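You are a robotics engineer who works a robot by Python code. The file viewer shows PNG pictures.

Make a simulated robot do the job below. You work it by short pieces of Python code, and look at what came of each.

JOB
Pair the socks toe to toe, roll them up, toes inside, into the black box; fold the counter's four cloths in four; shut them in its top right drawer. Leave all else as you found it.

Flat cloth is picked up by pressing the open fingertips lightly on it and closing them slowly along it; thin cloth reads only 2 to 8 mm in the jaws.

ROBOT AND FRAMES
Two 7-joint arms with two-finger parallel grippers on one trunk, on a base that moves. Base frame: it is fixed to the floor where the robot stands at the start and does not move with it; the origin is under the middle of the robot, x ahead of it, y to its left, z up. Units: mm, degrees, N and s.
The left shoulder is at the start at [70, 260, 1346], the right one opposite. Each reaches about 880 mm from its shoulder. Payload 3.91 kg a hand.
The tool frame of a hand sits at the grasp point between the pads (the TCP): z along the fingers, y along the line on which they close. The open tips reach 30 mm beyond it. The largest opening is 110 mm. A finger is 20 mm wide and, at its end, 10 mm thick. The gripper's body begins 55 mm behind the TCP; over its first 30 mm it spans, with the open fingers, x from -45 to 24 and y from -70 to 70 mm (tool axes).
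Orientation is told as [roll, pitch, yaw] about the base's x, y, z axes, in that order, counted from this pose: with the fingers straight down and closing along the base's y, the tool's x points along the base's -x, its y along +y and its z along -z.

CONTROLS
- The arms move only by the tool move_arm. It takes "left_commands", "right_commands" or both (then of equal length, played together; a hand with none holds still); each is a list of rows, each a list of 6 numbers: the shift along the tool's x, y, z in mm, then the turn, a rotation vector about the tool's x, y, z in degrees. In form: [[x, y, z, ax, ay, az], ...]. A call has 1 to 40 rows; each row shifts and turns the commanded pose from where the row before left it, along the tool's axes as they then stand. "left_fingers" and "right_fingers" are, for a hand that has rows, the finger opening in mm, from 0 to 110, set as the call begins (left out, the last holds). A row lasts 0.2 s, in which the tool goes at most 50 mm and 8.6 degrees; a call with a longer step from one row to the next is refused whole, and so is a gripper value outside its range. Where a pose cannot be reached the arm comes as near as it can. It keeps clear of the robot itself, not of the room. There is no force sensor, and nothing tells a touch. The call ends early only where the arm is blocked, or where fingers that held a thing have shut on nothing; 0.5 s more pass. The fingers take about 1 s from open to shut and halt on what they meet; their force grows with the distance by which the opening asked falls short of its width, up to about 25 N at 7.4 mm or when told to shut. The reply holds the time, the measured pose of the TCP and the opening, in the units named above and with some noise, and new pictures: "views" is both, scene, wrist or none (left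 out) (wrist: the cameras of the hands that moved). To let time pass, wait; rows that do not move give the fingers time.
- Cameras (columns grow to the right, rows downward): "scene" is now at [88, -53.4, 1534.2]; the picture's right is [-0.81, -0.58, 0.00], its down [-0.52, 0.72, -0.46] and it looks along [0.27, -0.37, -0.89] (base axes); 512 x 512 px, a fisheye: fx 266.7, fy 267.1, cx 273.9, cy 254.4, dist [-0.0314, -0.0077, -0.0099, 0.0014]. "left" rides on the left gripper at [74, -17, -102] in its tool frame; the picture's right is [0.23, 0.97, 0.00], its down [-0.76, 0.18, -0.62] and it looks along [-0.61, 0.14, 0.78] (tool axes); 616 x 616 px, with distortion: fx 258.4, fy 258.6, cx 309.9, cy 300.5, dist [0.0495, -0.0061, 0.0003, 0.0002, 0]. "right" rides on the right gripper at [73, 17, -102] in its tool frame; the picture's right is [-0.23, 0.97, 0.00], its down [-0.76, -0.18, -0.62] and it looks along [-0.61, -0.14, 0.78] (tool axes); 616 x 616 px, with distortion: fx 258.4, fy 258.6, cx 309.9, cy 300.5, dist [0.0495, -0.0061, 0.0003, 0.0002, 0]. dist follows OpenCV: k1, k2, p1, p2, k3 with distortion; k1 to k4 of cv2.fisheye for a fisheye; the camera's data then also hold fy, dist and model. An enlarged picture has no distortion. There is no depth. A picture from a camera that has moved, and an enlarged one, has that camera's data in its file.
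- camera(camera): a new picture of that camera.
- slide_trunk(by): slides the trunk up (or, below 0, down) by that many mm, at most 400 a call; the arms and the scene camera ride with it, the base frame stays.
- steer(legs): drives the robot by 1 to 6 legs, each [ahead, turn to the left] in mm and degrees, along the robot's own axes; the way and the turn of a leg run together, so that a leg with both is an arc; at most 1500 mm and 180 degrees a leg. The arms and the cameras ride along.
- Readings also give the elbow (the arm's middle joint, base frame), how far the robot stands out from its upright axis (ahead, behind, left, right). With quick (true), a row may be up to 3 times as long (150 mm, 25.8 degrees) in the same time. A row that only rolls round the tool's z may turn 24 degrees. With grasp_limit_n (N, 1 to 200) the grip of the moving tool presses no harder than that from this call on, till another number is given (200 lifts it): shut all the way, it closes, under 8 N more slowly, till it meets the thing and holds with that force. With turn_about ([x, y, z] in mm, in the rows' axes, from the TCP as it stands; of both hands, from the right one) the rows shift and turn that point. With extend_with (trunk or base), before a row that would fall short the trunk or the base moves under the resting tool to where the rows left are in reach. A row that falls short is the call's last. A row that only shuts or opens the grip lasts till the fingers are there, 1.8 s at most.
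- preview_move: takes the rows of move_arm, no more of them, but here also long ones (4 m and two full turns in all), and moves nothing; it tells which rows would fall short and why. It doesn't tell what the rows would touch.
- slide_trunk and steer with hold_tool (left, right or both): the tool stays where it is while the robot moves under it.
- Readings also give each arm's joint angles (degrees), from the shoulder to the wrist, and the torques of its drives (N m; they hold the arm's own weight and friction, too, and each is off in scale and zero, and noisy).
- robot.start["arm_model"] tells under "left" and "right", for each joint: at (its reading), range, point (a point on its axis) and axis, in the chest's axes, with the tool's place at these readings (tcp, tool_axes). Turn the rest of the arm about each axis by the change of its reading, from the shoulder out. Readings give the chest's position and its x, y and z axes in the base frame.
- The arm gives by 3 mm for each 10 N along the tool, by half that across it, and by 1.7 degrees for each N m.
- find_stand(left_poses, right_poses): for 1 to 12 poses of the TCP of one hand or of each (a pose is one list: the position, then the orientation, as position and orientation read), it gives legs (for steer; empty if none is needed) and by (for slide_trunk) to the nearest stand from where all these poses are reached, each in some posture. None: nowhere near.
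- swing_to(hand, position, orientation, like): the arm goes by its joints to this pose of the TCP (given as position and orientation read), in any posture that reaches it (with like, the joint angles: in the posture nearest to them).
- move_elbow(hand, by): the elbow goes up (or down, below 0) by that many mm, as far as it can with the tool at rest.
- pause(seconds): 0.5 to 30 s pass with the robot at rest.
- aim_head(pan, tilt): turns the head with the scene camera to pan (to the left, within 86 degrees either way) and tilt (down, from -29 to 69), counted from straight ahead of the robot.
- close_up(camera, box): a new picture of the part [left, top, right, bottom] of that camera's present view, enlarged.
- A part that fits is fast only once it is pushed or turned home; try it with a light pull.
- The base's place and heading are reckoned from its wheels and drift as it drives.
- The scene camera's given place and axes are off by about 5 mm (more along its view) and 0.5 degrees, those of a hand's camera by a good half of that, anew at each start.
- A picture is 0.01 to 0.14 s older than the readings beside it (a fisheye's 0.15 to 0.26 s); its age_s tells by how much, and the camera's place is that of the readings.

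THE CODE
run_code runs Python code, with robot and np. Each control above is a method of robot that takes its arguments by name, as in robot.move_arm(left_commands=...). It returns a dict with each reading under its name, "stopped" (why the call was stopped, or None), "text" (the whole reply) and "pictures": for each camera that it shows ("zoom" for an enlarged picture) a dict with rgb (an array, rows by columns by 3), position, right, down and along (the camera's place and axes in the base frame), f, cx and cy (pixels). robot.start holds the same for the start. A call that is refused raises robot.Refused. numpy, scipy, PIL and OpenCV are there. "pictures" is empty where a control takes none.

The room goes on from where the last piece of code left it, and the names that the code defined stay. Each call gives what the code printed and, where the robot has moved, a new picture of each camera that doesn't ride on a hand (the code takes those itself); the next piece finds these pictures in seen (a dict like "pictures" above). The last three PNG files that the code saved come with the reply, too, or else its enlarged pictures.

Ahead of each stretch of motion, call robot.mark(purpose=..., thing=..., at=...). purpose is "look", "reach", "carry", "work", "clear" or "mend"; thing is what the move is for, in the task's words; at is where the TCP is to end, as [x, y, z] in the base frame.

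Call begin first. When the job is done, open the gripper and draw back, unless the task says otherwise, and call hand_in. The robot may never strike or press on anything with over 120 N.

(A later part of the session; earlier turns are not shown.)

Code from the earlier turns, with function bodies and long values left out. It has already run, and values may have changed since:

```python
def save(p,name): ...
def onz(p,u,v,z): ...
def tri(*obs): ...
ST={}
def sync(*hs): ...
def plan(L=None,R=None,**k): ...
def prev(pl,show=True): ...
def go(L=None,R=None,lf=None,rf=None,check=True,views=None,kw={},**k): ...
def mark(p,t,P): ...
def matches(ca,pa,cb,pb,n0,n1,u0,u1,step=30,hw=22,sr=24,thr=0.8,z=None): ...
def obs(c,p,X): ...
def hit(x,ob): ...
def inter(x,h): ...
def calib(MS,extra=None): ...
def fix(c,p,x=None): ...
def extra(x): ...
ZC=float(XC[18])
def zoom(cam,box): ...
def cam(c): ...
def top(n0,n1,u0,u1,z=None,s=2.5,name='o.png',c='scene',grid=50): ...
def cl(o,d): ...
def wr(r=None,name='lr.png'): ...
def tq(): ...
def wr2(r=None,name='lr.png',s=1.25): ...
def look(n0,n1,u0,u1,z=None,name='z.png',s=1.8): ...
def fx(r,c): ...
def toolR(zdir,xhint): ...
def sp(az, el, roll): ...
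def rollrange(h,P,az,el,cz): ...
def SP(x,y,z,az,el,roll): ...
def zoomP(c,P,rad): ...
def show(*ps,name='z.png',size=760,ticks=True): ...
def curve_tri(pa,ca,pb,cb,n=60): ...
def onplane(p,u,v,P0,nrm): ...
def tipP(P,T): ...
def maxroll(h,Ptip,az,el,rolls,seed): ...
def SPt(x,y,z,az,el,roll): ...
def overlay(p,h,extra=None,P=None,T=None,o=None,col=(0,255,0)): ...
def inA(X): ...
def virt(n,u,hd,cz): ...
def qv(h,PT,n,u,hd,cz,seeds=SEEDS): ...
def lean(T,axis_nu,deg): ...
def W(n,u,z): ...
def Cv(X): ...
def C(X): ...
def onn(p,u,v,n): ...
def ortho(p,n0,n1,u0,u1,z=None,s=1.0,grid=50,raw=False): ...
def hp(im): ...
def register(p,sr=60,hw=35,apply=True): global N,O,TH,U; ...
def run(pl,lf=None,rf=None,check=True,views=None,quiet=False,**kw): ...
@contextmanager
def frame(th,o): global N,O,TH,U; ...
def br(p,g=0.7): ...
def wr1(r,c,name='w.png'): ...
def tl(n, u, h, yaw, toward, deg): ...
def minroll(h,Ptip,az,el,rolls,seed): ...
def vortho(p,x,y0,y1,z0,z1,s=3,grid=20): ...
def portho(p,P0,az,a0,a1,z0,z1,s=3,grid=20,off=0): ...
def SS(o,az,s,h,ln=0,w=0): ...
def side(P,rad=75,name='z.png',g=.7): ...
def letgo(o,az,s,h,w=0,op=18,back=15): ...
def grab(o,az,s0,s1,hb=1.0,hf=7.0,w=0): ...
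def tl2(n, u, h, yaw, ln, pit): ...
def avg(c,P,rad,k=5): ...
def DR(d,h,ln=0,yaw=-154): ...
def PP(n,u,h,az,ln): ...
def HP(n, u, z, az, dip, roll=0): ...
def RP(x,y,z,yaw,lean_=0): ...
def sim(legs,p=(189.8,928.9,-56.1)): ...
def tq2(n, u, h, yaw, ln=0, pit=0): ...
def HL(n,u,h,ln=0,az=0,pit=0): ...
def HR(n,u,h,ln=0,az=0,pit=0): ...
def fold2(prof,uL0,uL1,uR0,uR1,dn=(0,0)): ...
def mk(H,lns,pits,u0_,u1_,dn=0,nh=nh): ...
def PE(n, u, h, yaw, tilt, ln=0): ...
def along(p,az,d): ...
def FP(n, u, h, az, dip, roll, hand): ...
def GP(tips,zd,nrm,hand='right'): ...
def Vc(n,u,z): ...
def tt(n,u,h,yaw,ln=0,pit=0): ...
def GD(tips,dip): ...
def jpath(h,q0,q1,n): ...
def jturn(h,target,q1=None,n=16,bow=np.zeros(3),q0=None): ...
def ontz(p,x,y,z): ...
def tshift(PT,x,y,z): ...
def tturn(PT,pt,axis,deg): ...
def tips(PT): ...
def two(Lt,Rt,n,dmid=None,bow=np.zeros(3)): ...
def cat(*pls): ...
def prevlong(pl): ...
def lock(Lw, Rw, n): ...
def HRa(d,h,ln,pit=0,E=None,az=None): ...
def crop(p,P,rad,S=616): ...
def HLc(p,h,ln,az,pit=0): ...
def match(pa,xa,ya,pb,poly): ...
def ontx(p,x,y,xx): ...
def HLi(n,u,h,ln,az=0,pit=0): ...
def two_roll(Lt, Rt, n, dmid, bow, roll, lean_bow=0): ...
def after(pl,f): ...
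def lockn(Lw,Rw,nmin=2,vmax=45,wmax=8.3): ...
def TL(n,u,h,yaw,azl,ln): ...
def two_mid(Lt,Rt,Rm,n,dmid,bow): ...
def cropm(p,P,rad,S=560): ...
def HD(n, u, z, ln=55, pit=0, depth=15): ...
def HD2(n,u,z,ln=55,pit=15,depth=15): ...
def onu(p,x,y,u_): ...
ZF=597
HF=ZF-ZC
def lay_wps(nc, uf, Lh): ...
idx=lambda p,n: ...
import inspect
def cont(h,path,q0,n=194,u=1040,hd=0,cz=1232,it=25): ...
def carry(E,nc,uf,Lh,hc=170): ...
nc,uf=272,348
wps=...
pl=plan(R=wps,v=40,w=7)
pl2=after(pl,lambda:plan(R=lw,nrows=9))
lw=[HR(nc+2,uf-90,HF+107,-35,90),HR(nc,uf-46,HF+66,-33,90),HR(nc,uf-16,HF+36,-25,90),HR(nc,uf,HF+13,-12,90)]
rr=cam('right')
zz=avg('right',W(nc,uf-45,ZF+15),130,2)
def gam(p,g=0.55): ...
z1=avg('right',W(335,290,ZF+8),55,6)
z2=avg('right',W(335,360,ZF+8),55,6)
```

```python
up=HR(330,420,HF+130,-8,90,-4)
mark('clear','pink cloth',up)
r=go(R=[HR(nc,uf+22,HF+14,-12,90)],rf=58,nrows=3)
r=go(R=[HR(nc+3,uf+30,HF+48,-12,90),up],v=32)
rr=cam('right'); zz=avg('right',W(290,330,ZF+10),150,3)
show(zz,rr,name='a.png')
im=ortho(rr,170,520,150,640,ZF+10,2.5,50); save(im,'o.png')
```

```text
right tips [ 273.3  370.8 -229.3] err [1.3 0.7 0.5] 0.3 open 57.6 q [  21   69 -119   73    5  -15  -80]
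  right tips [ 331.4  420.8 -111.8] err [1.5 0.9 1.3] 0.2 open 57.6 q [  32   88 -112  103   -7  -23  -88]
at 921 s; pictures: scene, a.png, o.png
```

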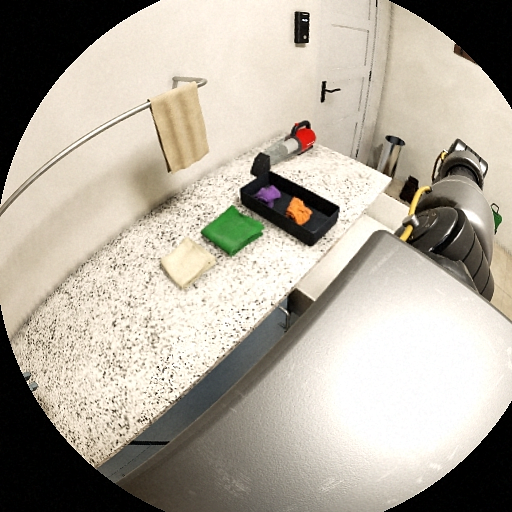

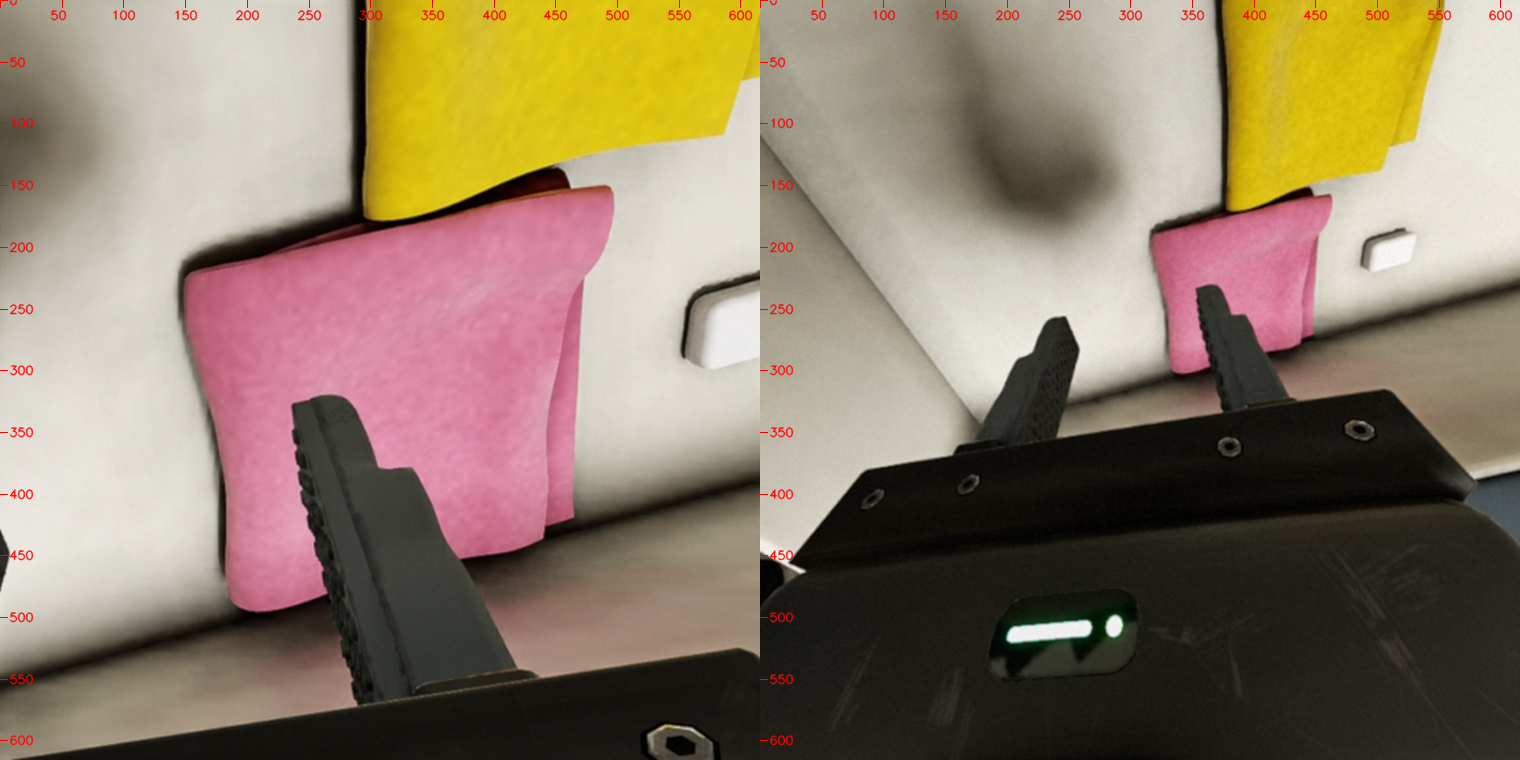

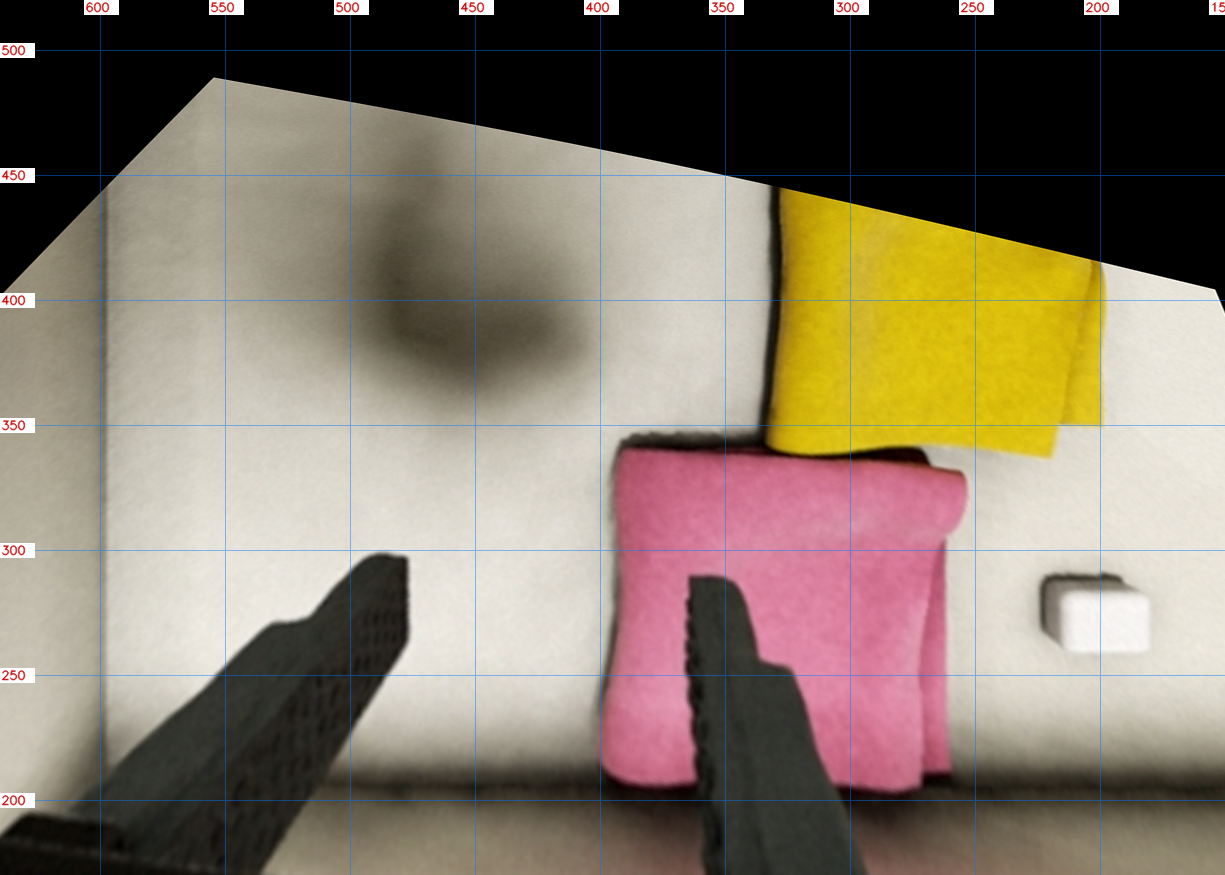

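```python
E=(813,879);AZ=88
pre=HRa(20,50,-9)
fw=[HR(400,420,20,-3,90,-8),HR(505,440,130,0,90,-12),HR(645,540,130,0,90,-20),HR(750,700,110,0,90,-15),pre]
pl=plan(R=fw,v=45,w=8); pv=prev(pl)
bk=[HRa(39,5,-8),HR(812,825,45,-8,88),HR(800,795,110,-6,89,-8),HR(770,750,160,-2,90,-15),HR(720,660,185,0,90,-20),HR(660,570,197,0,90,-20),HR(560,450,197,0,90,-20),HR(420,390,140,-10,90,-8),HR(305,400,20,-24,90,-2),HR(280,420,HF+140,-28,90),HR(275,470,HF+72,-24,90),HR(275,508,HF+13,-3,90),HR(275,523,HF+14,0,90)]
pl1=plan(R=fw,nrows=13); pl2=after(pl1,lambda:plan(R=bk,nrows=27)); pv2=prev(cat(pl1,pl2))
```

```text
22 rows: every row is in reach
40 rows: every row is in reach
at 921 s; pictures: scene
```

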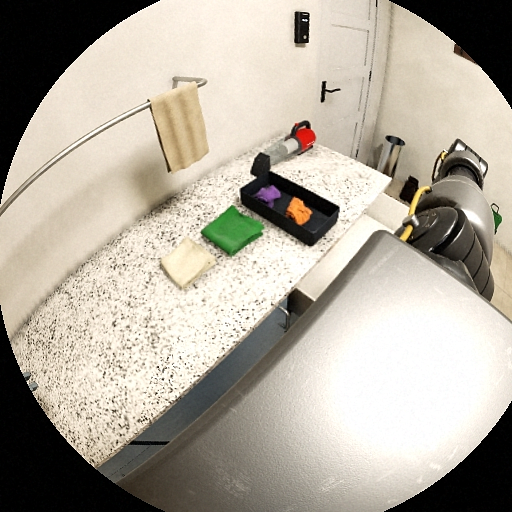

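```python
mark('reach','cream cloth',HRa(20,5,-9))
r=run(pl,rf=58)
zz=avg('right',W(813,830,ZC+8),140,2)
im=ortho(zz,720,910,710,930,ZC+10,4,20)
z2=avg('scene',W(813,830,ZC+8),160,3)
im2=ortho(z2,720,910,710,930,ZC+10,4,20)
save(np.hstack([im,im2]),'o.png')
```

```text
right tips [814.1 859.1  51.7] err [1.8 0.  1.7] 0.2 open 57.6 q [  90    5 -120   59  -71   11  -33]
at 927 s; pictures: scene, o.png
```

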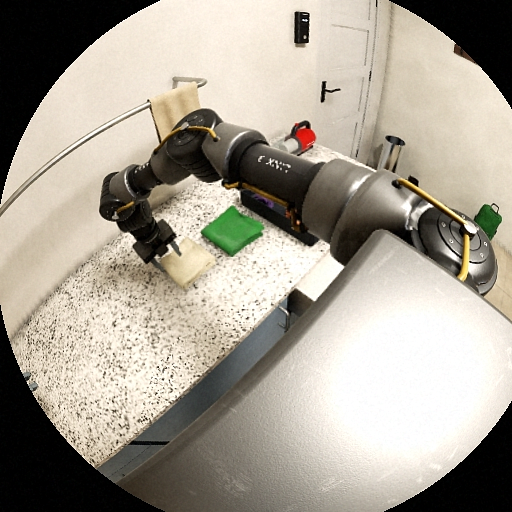

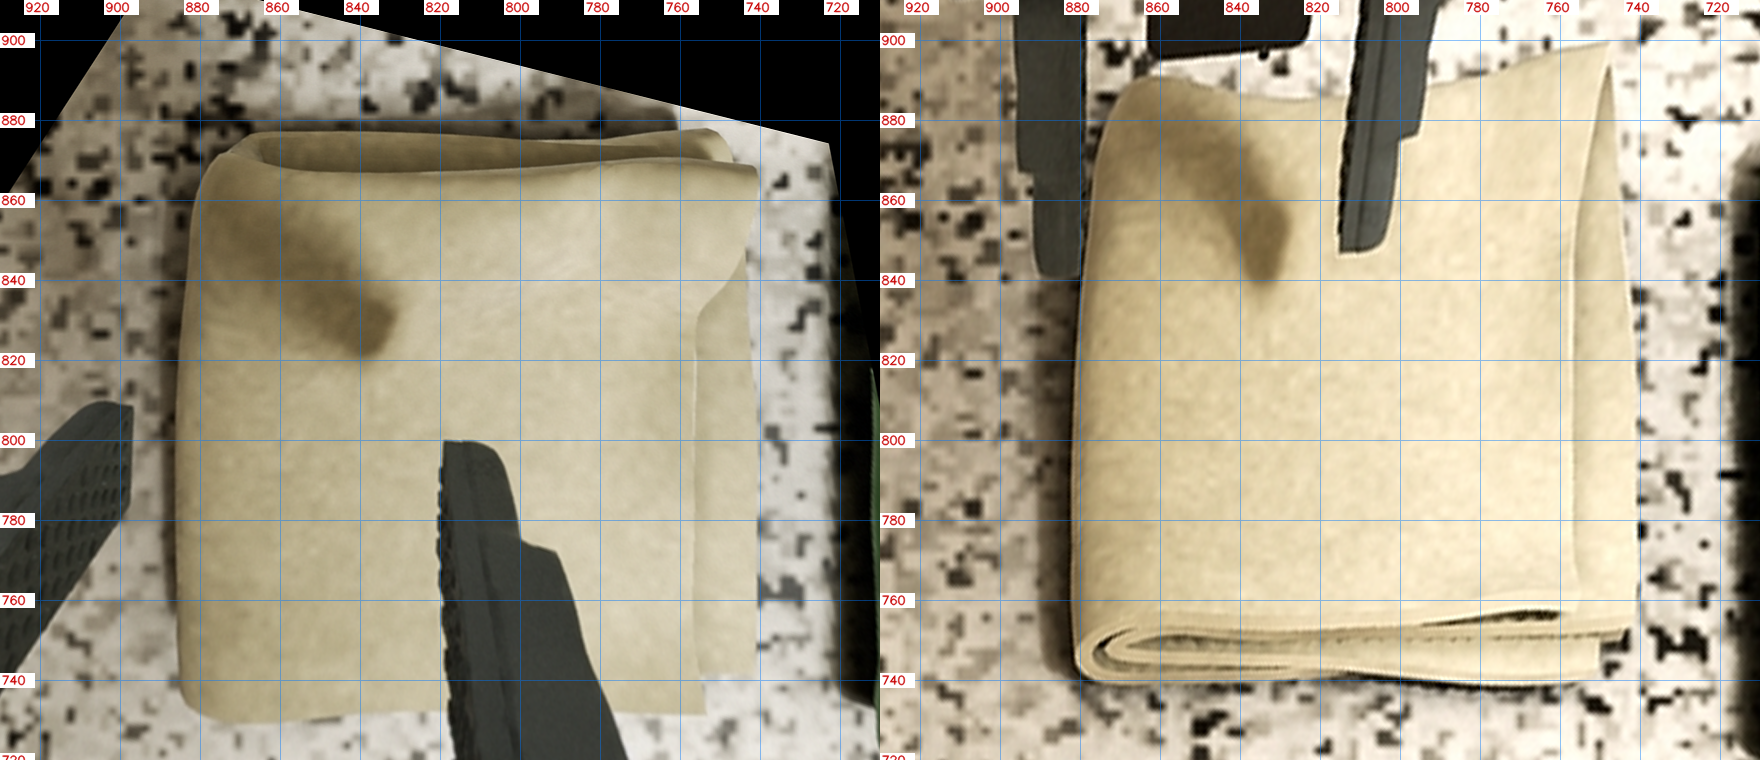

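```python
E=(807,883.5);AZ=89
r=go(R=[HRa(20,22,-9),HRa(20,5,-9)],nrows=4)
rr=avg('right',W(807,860,ZC+8),80,2); zz=avg('scene',W(790,850,ZC+15),100,2)
show(zz,rr,name='a.png'); print(ST['right_joint torques'])
```

```text
right tips [808.6 863.7   7.9] err [2.  0.2 2.9] 0.2 open 57.6 q [  85    3 -122   55  -68    9  -34]
[22.5, 0.2, 3.65, -1.33, -0.12, -0.1, -0.01]
at 928 s; pictures: scene, a.png
```

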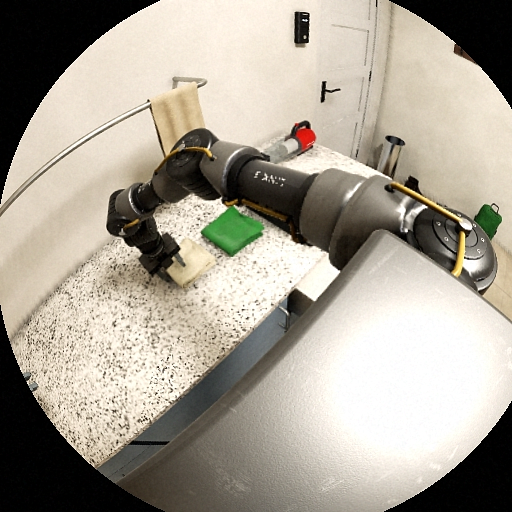

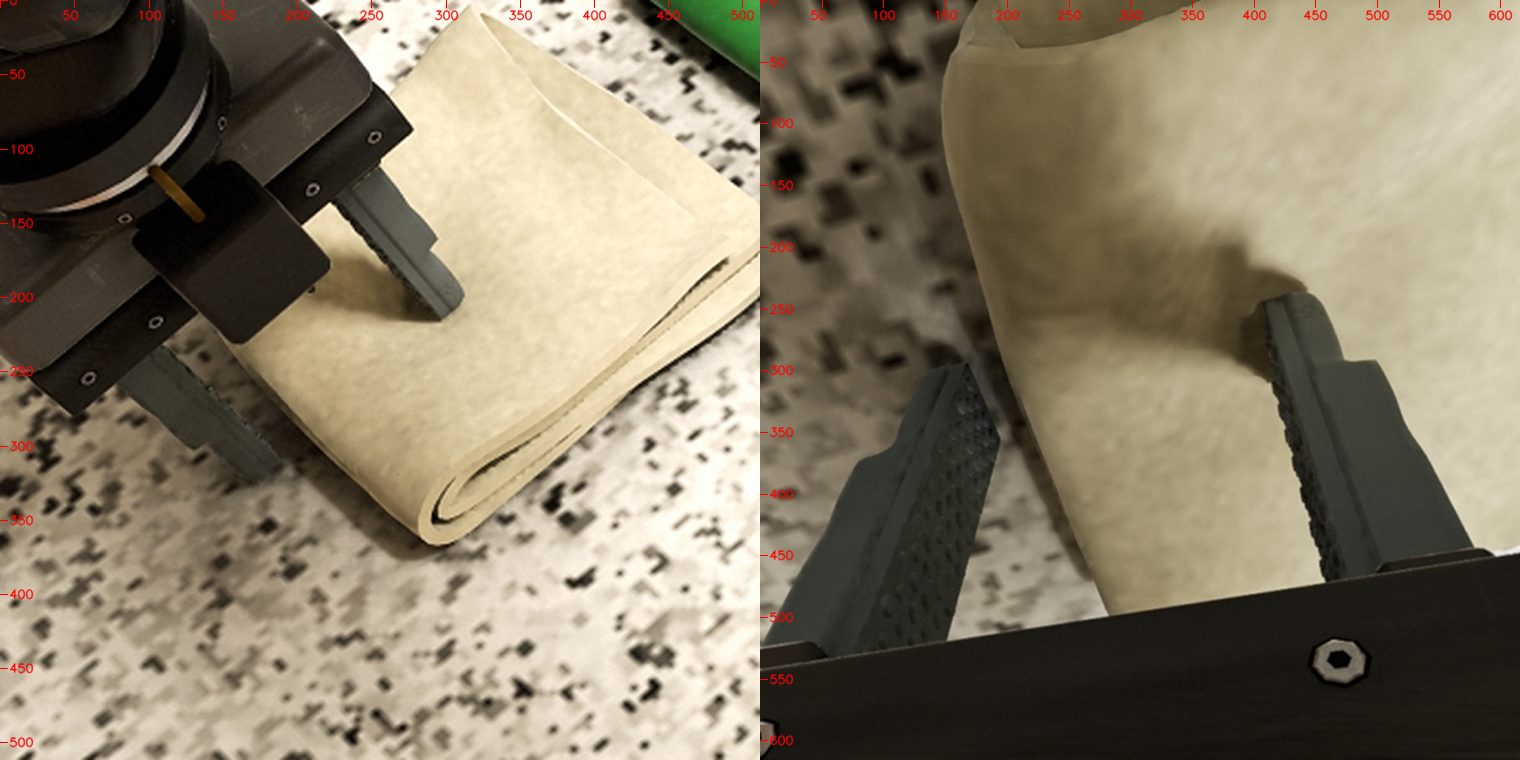

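```python
mark('reach','cream cloth',HRa(41,4,-9))
t0=ST['time']
r=go(R=[HRa(41,4,-9)],rf=0,nrows=3,ease=False,kw=dict(grasp_limit_n=20)); print(ST['time']-t0)
rr=avg('right',W(807,825,ZC+15),100,2); zz=avg('scene',W(795,820,ZC+15),110,2)
show(zz,rr,name='a.png'); print(ST['right_joint torques'])
```

```text
right tips [808.1 841.9   9. ] err [ 1.8 -0.5  4.9] 0.3 open 21.2 q [  86    6 -122   57  -68    8  -35]
1.3000000000000682
[20.05, -0.86, 3.81, -1.12, 0.34, 0.1, -0.07]
at 930 s; pictures: scene, a.png
```

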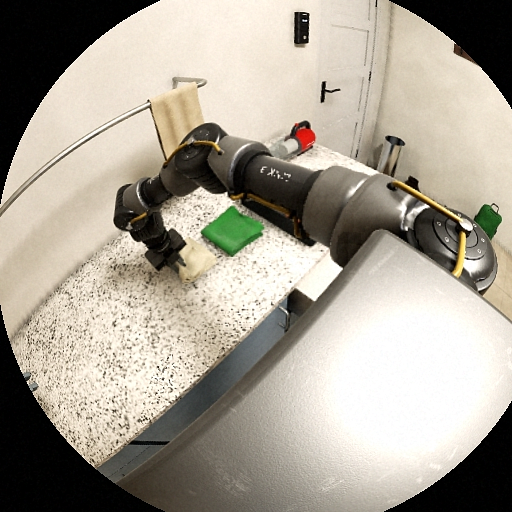

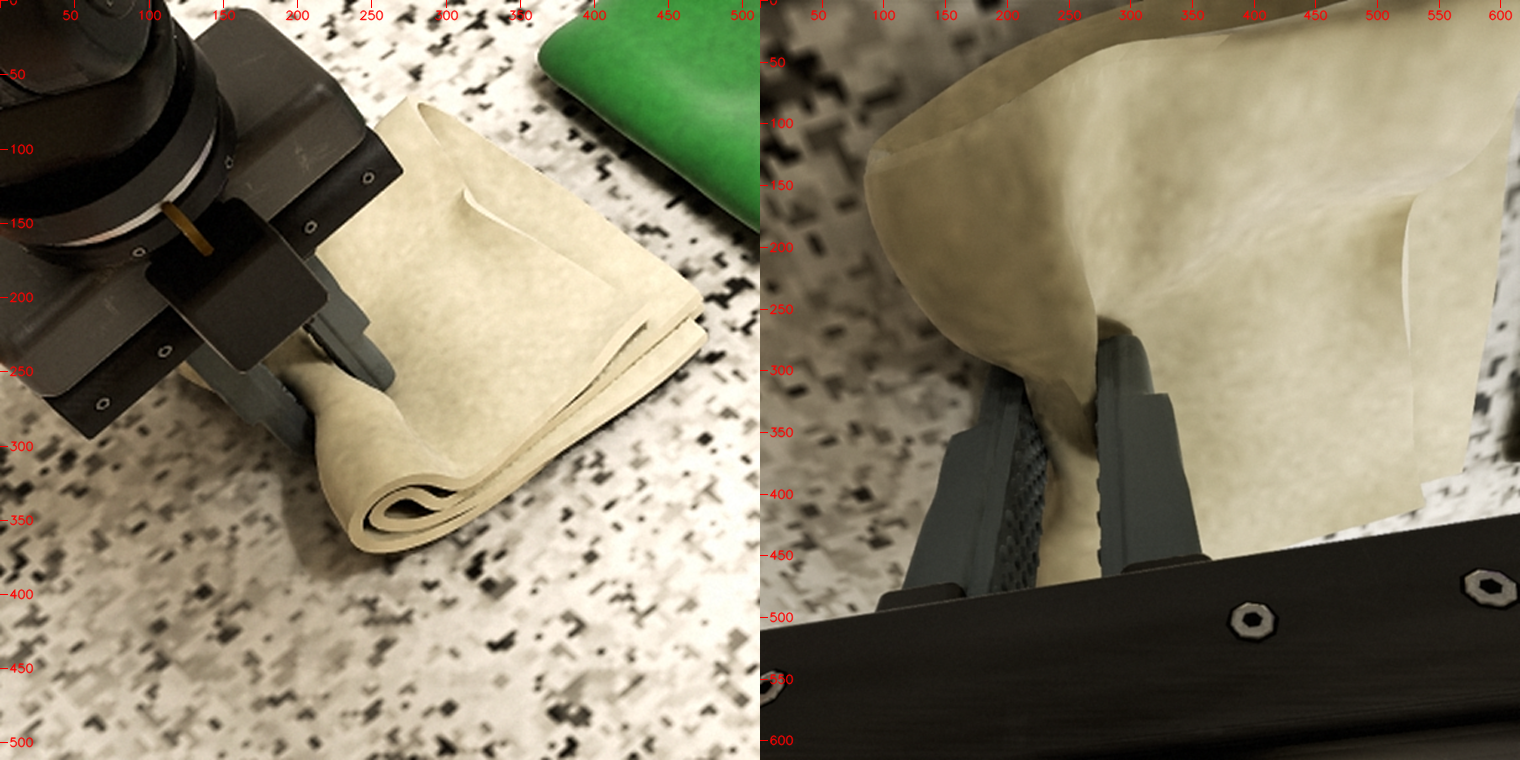

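```python
wps=[HR(806,830,45,-9,89),HR(798,802,110,-6,89,-6),HR(772,765,165,-2,90,-14)]
mark('carry','cream cloth',HR(275,508,HF+13,-3,90))
r=go(R=wps,v=28)
rr=cam('right'); zz=avg('scene',W(772,765,ZC+105),150,2)
show(zz,rr,name='a.png')
```

```text
right tips [773.7 764.8 169.5] err [ 1.6 -0.2  2.1] 0.2 open 11.2 q [ 105   35 -113  102  -69   -5  -24]
at 933 s; pictures: scene, a.png
```

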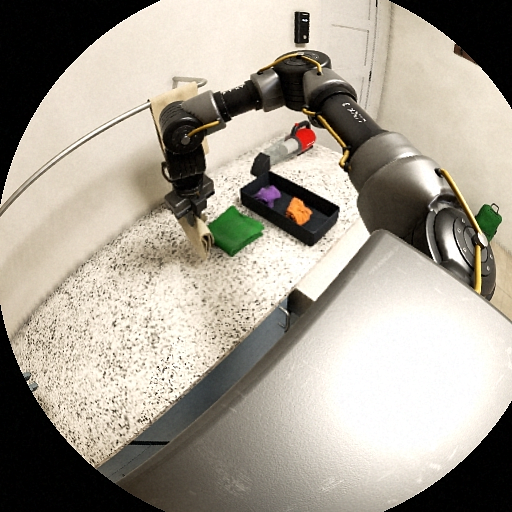

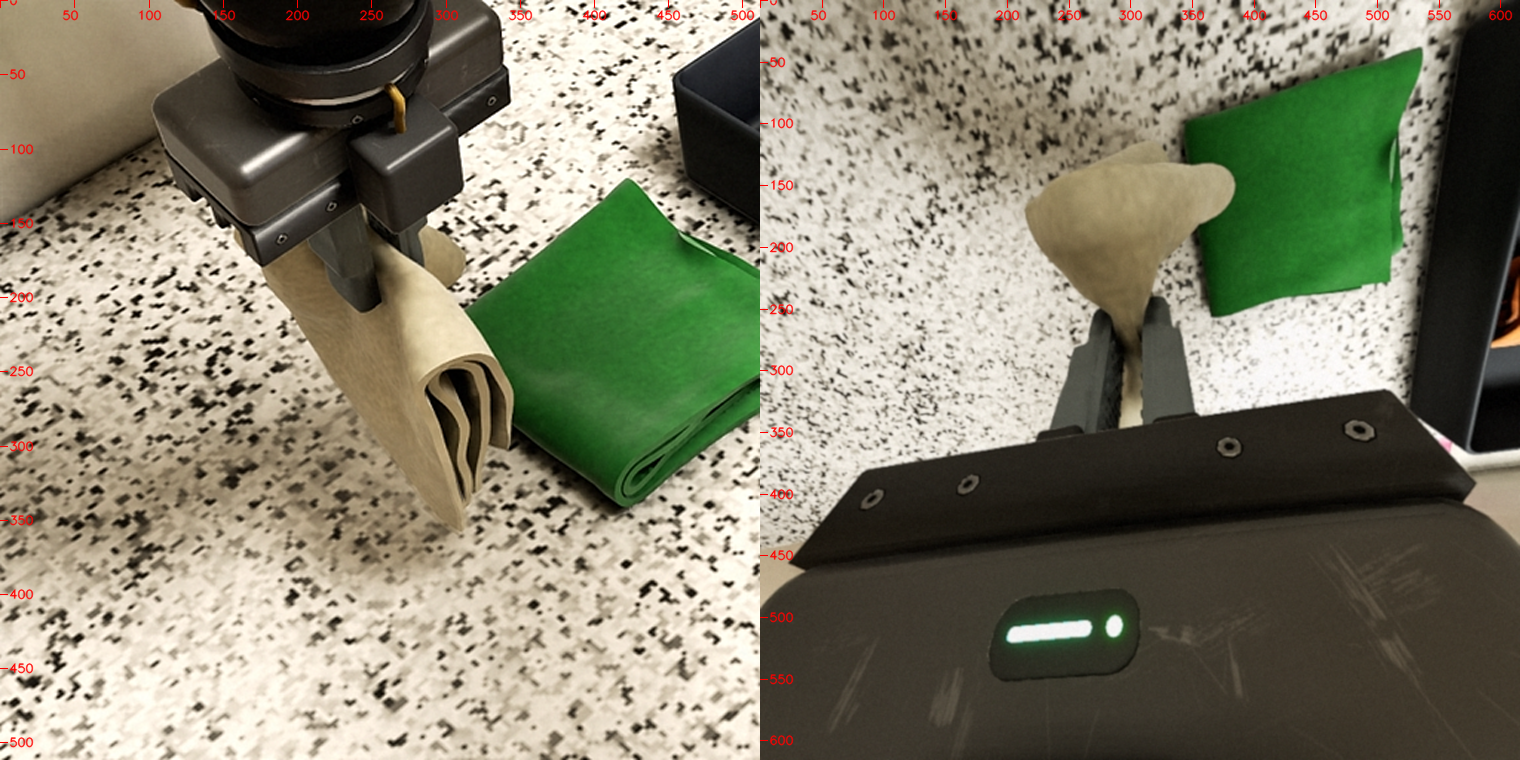

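```python
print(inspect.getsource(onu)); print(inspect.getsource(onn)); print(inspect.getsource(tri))
for px in [(312,357),(322,335),(343,300),(290,255)]:
    print(px,[ (C(onn(zz,px,nn))-[0,0,ZC]).round() for nn in (700,710)])
for px in [(322,117),(383,150),(215,165)]:
    print(px,[ (C(onn(rr,px,nn))-[0,0,ZC]).round() for nn in (825,835,845)])
```

```text
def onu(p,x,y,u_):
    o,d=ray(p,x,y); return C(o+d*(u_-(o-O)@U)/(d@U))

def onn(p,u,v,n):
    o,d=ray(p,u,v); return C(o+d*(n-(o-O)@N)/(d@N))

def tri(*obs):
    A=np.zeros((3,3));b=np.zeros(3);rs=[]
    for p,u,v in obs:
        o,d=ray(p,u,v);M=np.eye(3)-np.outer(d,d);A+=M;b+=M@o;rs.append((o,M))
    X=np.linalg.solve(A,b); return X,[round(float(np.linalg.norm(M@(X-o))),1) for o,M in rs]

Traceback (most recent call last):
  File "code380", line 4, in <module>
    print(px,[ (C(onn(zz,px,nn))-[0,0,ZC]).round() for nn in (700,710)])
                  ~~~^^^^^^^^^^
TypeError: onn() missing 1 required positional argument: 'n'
at 933 s; pictures: none, as the robot has not moved
```

```python
for px in [(312,357),(322,335),(343,300),(290,255)]:
    print(px,[ (onn(zz,*px,nn)-[0,0,ZC]).round() for nn in (705,715,725)])
for px in [(322,117),(383,150),(215,165)]:
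    print(px,[ (onn(rr,*px,nn)-[0,0,ZC]).round() for nn in (825,835,845)])
```

```text
(312, 357) [array([705., 797.,  99.]), array([715., 792.,  86.]), array([725., 788.,  72.])]
(322, 335) [array([705., 786., 111.]), array([715., 781.,  97.]), array([725., 776.,  84.])]
(343, 300) [array([705., 766., 126.]), array([715., 761., 113.]), array([725., 755.,  99.])]
(290, 255) [array([705., 789., 187.]), array([715., 784., 175.]), array([725., 780., 163.])]
(322, 117) [array([825., 744., 237.]), array([835., 741., 179.]), array([845., 737., 121.])]
(383, 150) [array([825., 669., -25.]), array([ 835.,  610., -280.]), array([ 845.,  550., -535.])]
(215, 165) [array([825., 783., 208.]), array([835., 809., 128.]), array([845., 835.,  49.])]
at 933 s; pictures: none, as the robot has not moved
```

```python
nc,uf=272,508
wps=[HR(720,660,187,0,90,-20),HR(660,570,197,0,90,-20),HR(560,450,197,0,90,-20),HR(420,390,140,-10,90,-8),HR(305,400,20,-24,90,-2),HR(279,418,HF+142,-28,90)]
lw=[HR(nc+2,438,HF+107,-28,90),HR(nc,472,HF+70,-24,90),HR(nc,496,HF+38,-13,90),HR(nc,uf,HF+13,-3,90)]
pl=plan(R=wps,v=40,w=7); pl2=after(pl,lambda:plan(R=lw,nrows=9)); pv2=prev(cat(pl,pl2))
mark('carry','cream cloth',lw[-1])
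r=run(pl)
rr=cam('right'); zz=avg('right',W(nc,400,ZF+30),150,2)
show(zz,rr,name='a.png'); print(C(ST['right_elbow']))
```

```text
34 rows: every row is in reach
  right tips [ 280.1  418.9 -100.5] err [1.1 0.8 1.3] 0.4 open 10.8 q [  41   83 -130  112   -5  -54  -83]
[ 290.1  408.1 1225. ]
at 940 s; pictures: scene, a.png
```

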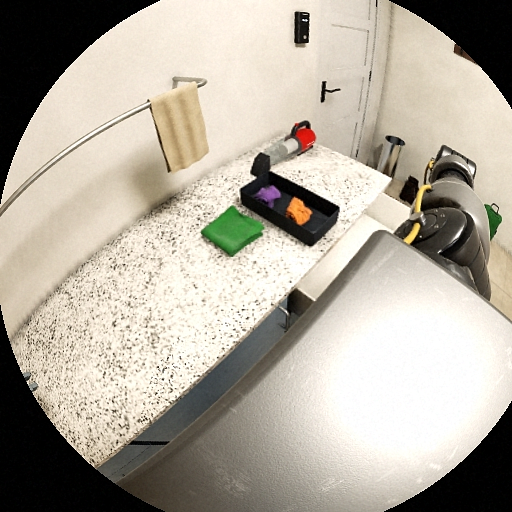

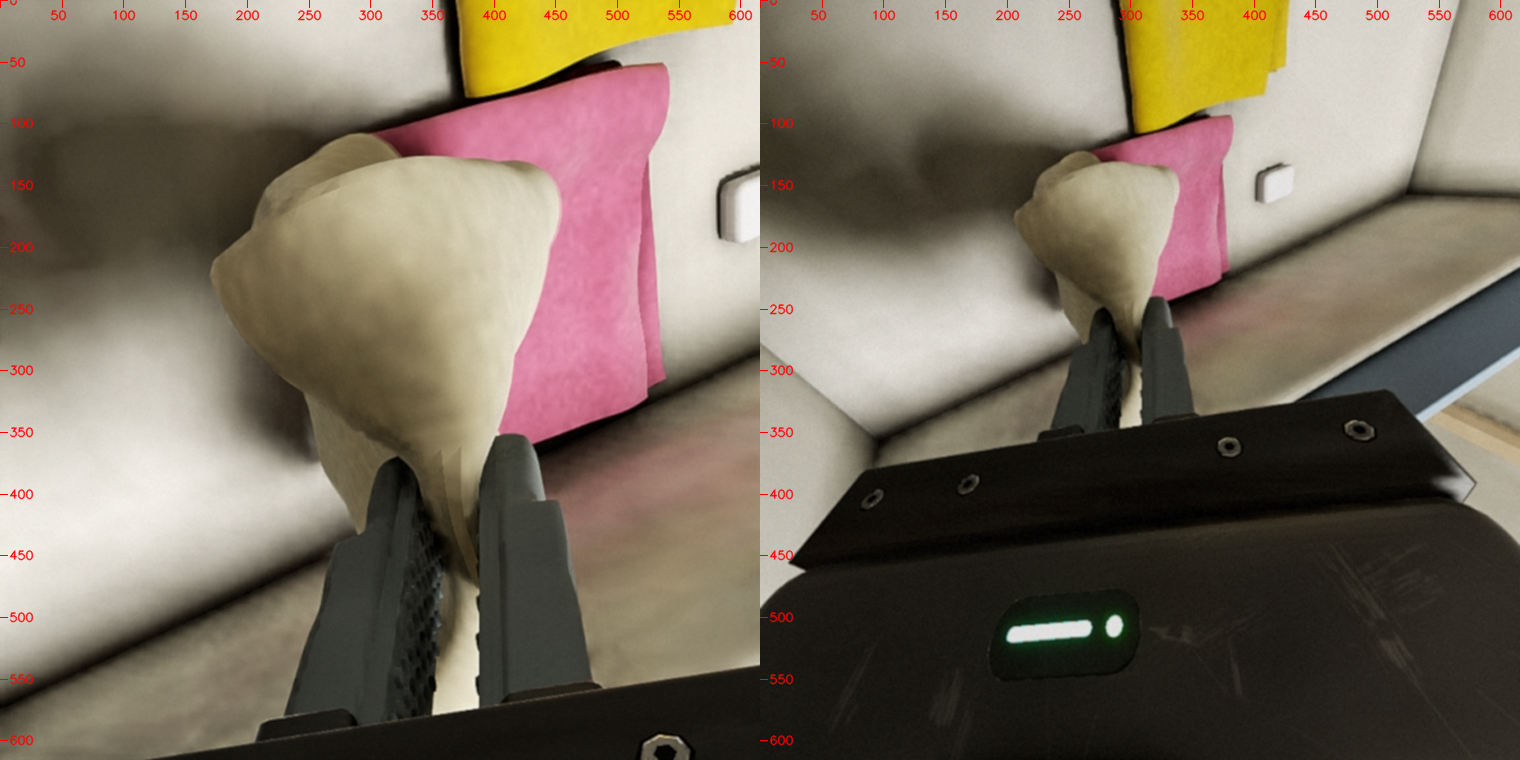

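```python
for px in [(268,125),(337,140),(240,235),(263,277)]:
    print(px,[ (C(onz(rr,*px,ZF+hh))-[0,0,ZF]).round() for hh in (20,35,50,70)])
for px in [(92,357),(3,280)]:
    print(px,(C(onz(rr,*px,ZF))).round())
```

```text
(268, 125) [array([338., 375.,  20.]), array([338., 380.,  35.]), array([339., 385.,  50.]), array([341., 392.,  70.])]
(337, 140) [array([310., 312.,  20.]), array([313., 321.,  35.]), array([315., 330.,  50.]), array([319., 342.,  70.])]
(240, 235) [array([263., 432.,  20.]), array([269., 434.,  35.]), array([274., 435.,  50.]), array([281., 438.,  70.])]
(263, 277) [array([212., 427.,  20.]), array([220., 429.,  35.]), array([229., 431.,  50.]), array([240., 434.,  70.])]
(92, 357) [199. 608. 597.]
(3, 280) [291. 606. 597.]
at 940 s; pictures: none, as the robot has not moved
```

```python
lw=[HR(nc+2,416,HF+113,-36,90),HR(nc,453,HF+86,-34,90),HR(nc,480,HF+58,-20,90)]
lw2=[HR(nc,499,HF+33,-10,90),HR(nc,510,HF+14,-3,90)]
r=go(R=lw,nrows=8)
rr=cam('right'); zz=avg('right',W(nc,450,ZF+20),130,2)
show(zz,rr,name='a.png')
```

```text
right tips [ 274.3  480.4 -183.9] err [2.4 0.6 1.8] 0.3 open 10.8 q [  28   70 -123  102    0  -50  -79]
at 943 s; pictures: scene, a.png
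```

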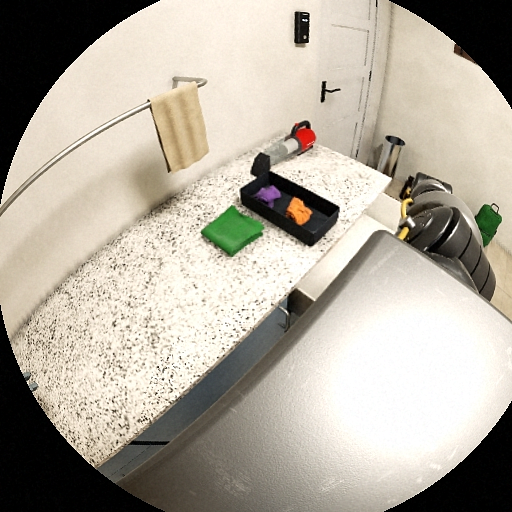

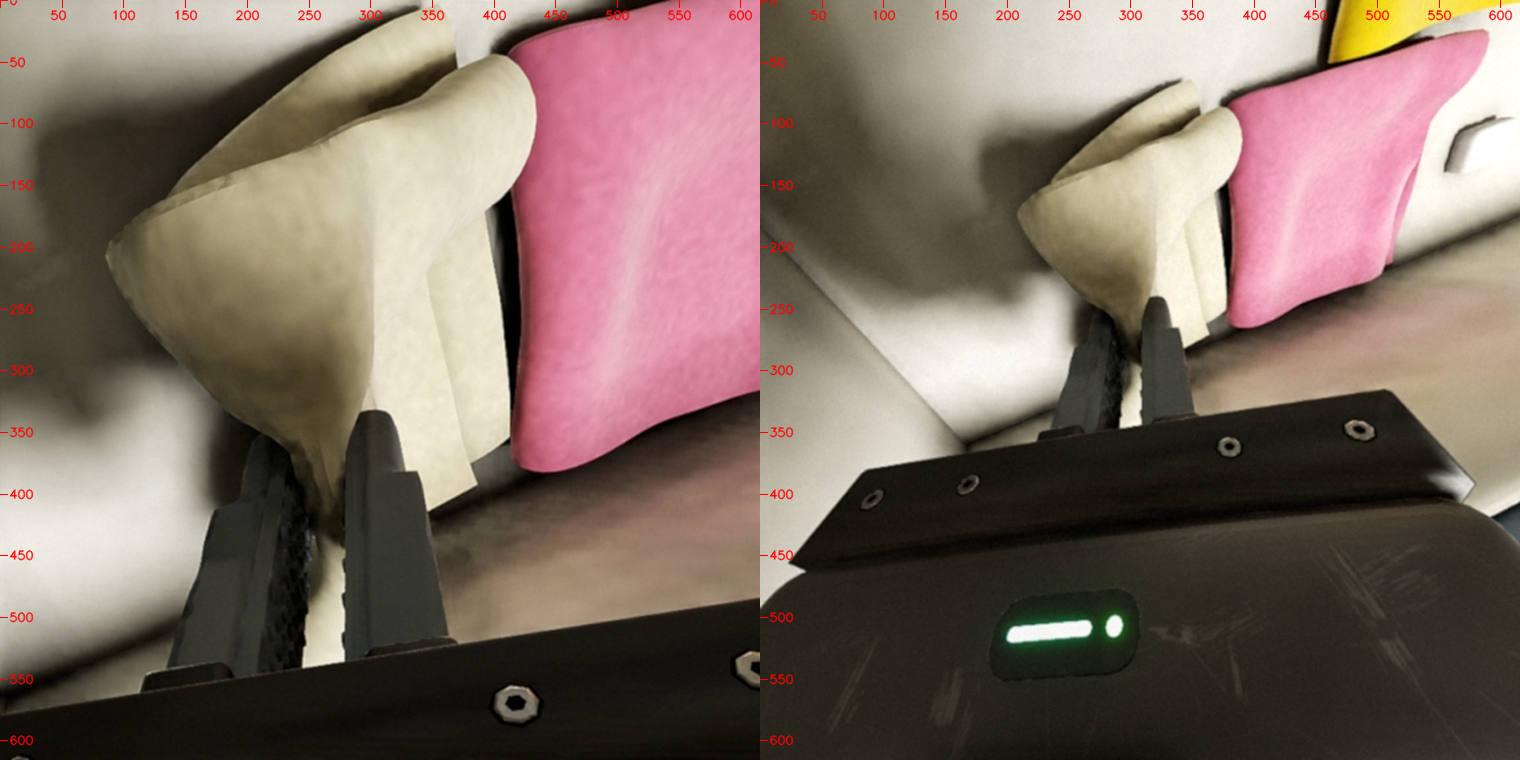

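```python
r=go(R=lw2,nrows=5)
rr=cam('right'); zz=avg('right',W(nc,470,ZF+15),130,2)
show(zz,rr,name='a.png'); print(ST['right_joint torques'])
```

```text
right tips [ 273.6  510.7 -227.5] err [1.6 0.6 2.2] 0.2 open 10.8 q [  23   68 -120   92    6  -25  -82]
[2.52, 14.89, -0.79, 1.99, -0.02, -0.12, -0.02]
at 945 s; pictures: scene, a.png
```

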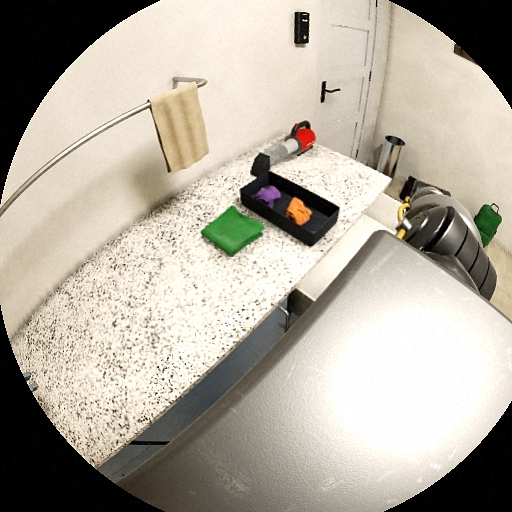

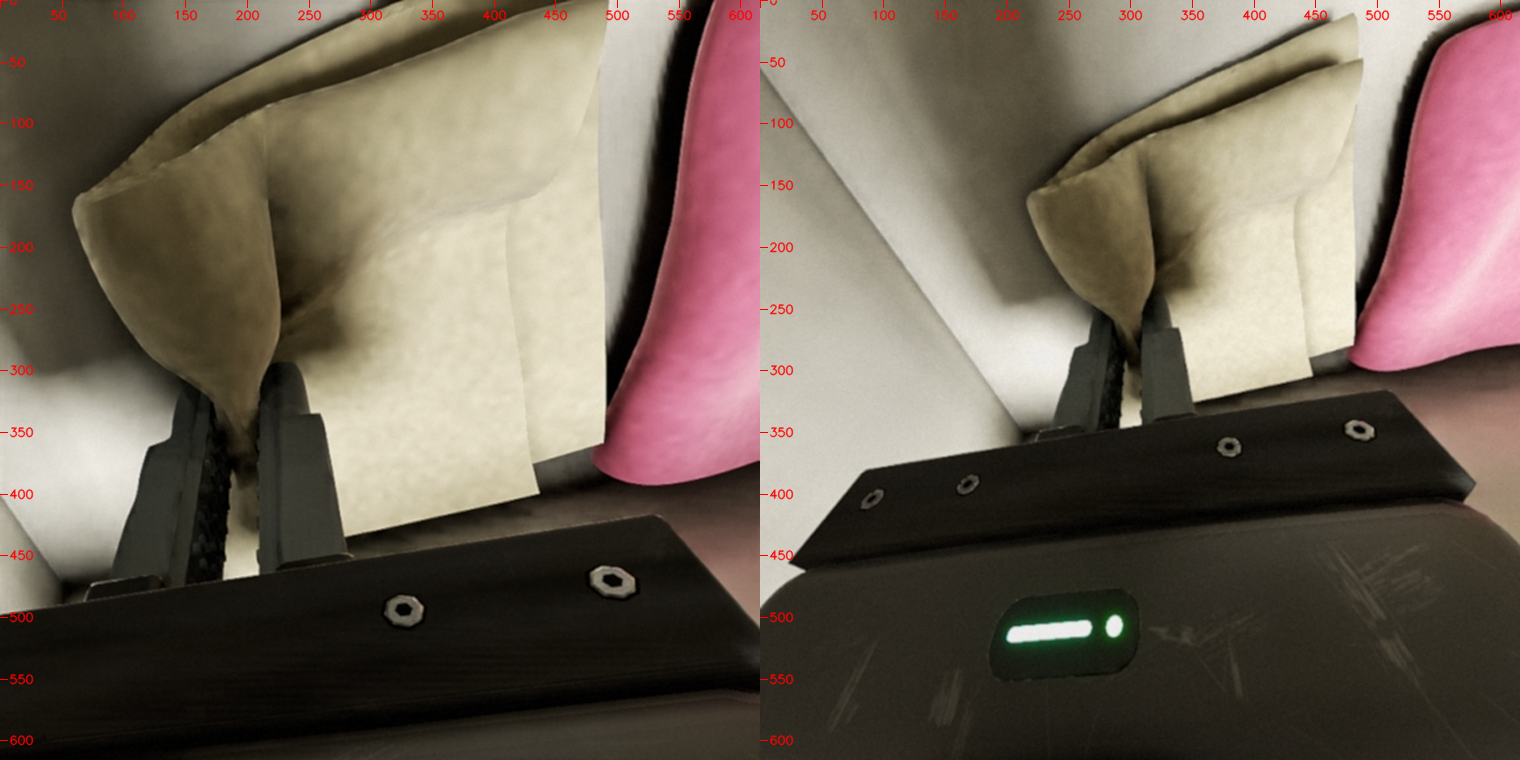

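```python
for px in [(448,305),(482,279),(434,165),(481,165)]: print(px,C(onz(rr,*px,ZF+12)).round())
mark('clear','cream cloth',HR(nc,510,HF+10,-3,90))
r=go(R=[HR(nc,510,HF+9,-3,90)],nrows=1,ease=False); print(ST['right_joint torques'])
r=go(R=[HR(nc,511,HF+9,-3,90)],rf=42,nrows=2,ease=False); print(ST['right_joint torques'])
rr=cam('right'); zz=avg('right',W(nc,470,ZF+15),130,2)
show(zz,rr,name='a.png')
```

```text
(448, 305) [212. 423. 609.]
(482, 279) [229. 404. 609.]
(434, 165) [305. 438. 609.]
(481, 165) [299. 416. 609.]
  right tips [ 274.   510.3 -232.4] err [1.9 0.3 2.3] 0.1 open 10.8 q [  22   67 -120   90    6  -24  -81]
[2.16, 15.16, -0.68, 1.79, 0.08, -0.22, -0.07]
  right tips [ 273.4  511.4 -233.2] err [1.5 0.4 1.5] 0.1 open 41.6 q [  22   67 -120   90    6  -24  -81]
[2.2, 15.48, -0.89, 1.7, 0.05, -0.12, -0.07]
at 946 s; pictures: scene, a.png
```

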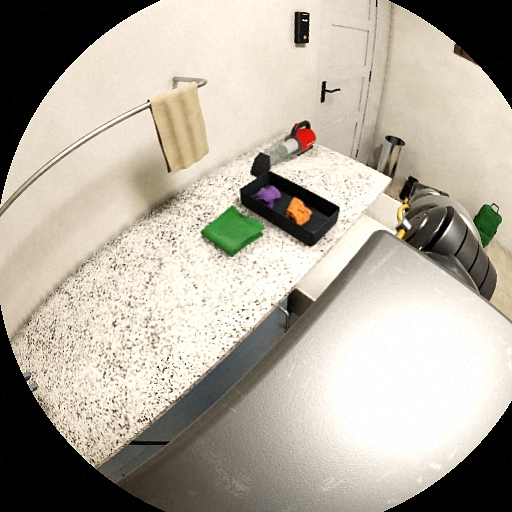

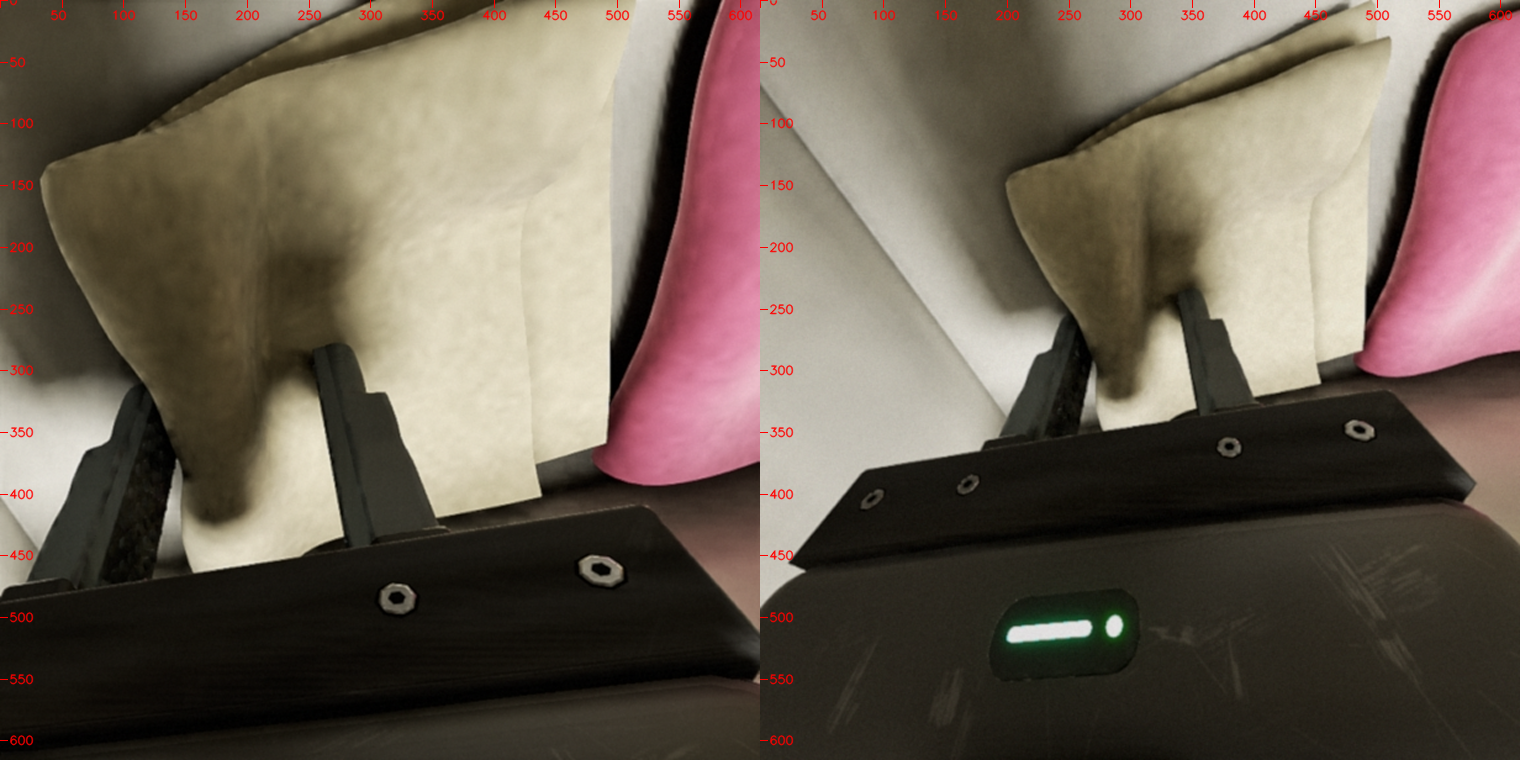

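```python
up=HR(345,480,HF+150,-4,90,-4)
mark('clear','cream cloth',up)
r=go(R=[HR(nc+1,514,HF+48,-2,90),up],v=32)
rr=cam('right'); zz=avg('right',W(290,460,ZF+10),140,3)
show(zz,rr,name='a.png')
im=ortho(rr,170,520,150,640,ZF+10,2.5,50); save(im,'o.png')
```

```text
right tips [346.9 480.5 -91.5] err [2.1 0.5 1.5] 0.3 open 41.6 q [  36   89 -111  113  -13  -27  -85]
at 948 s; pictures: scene, a.png, o.png
```

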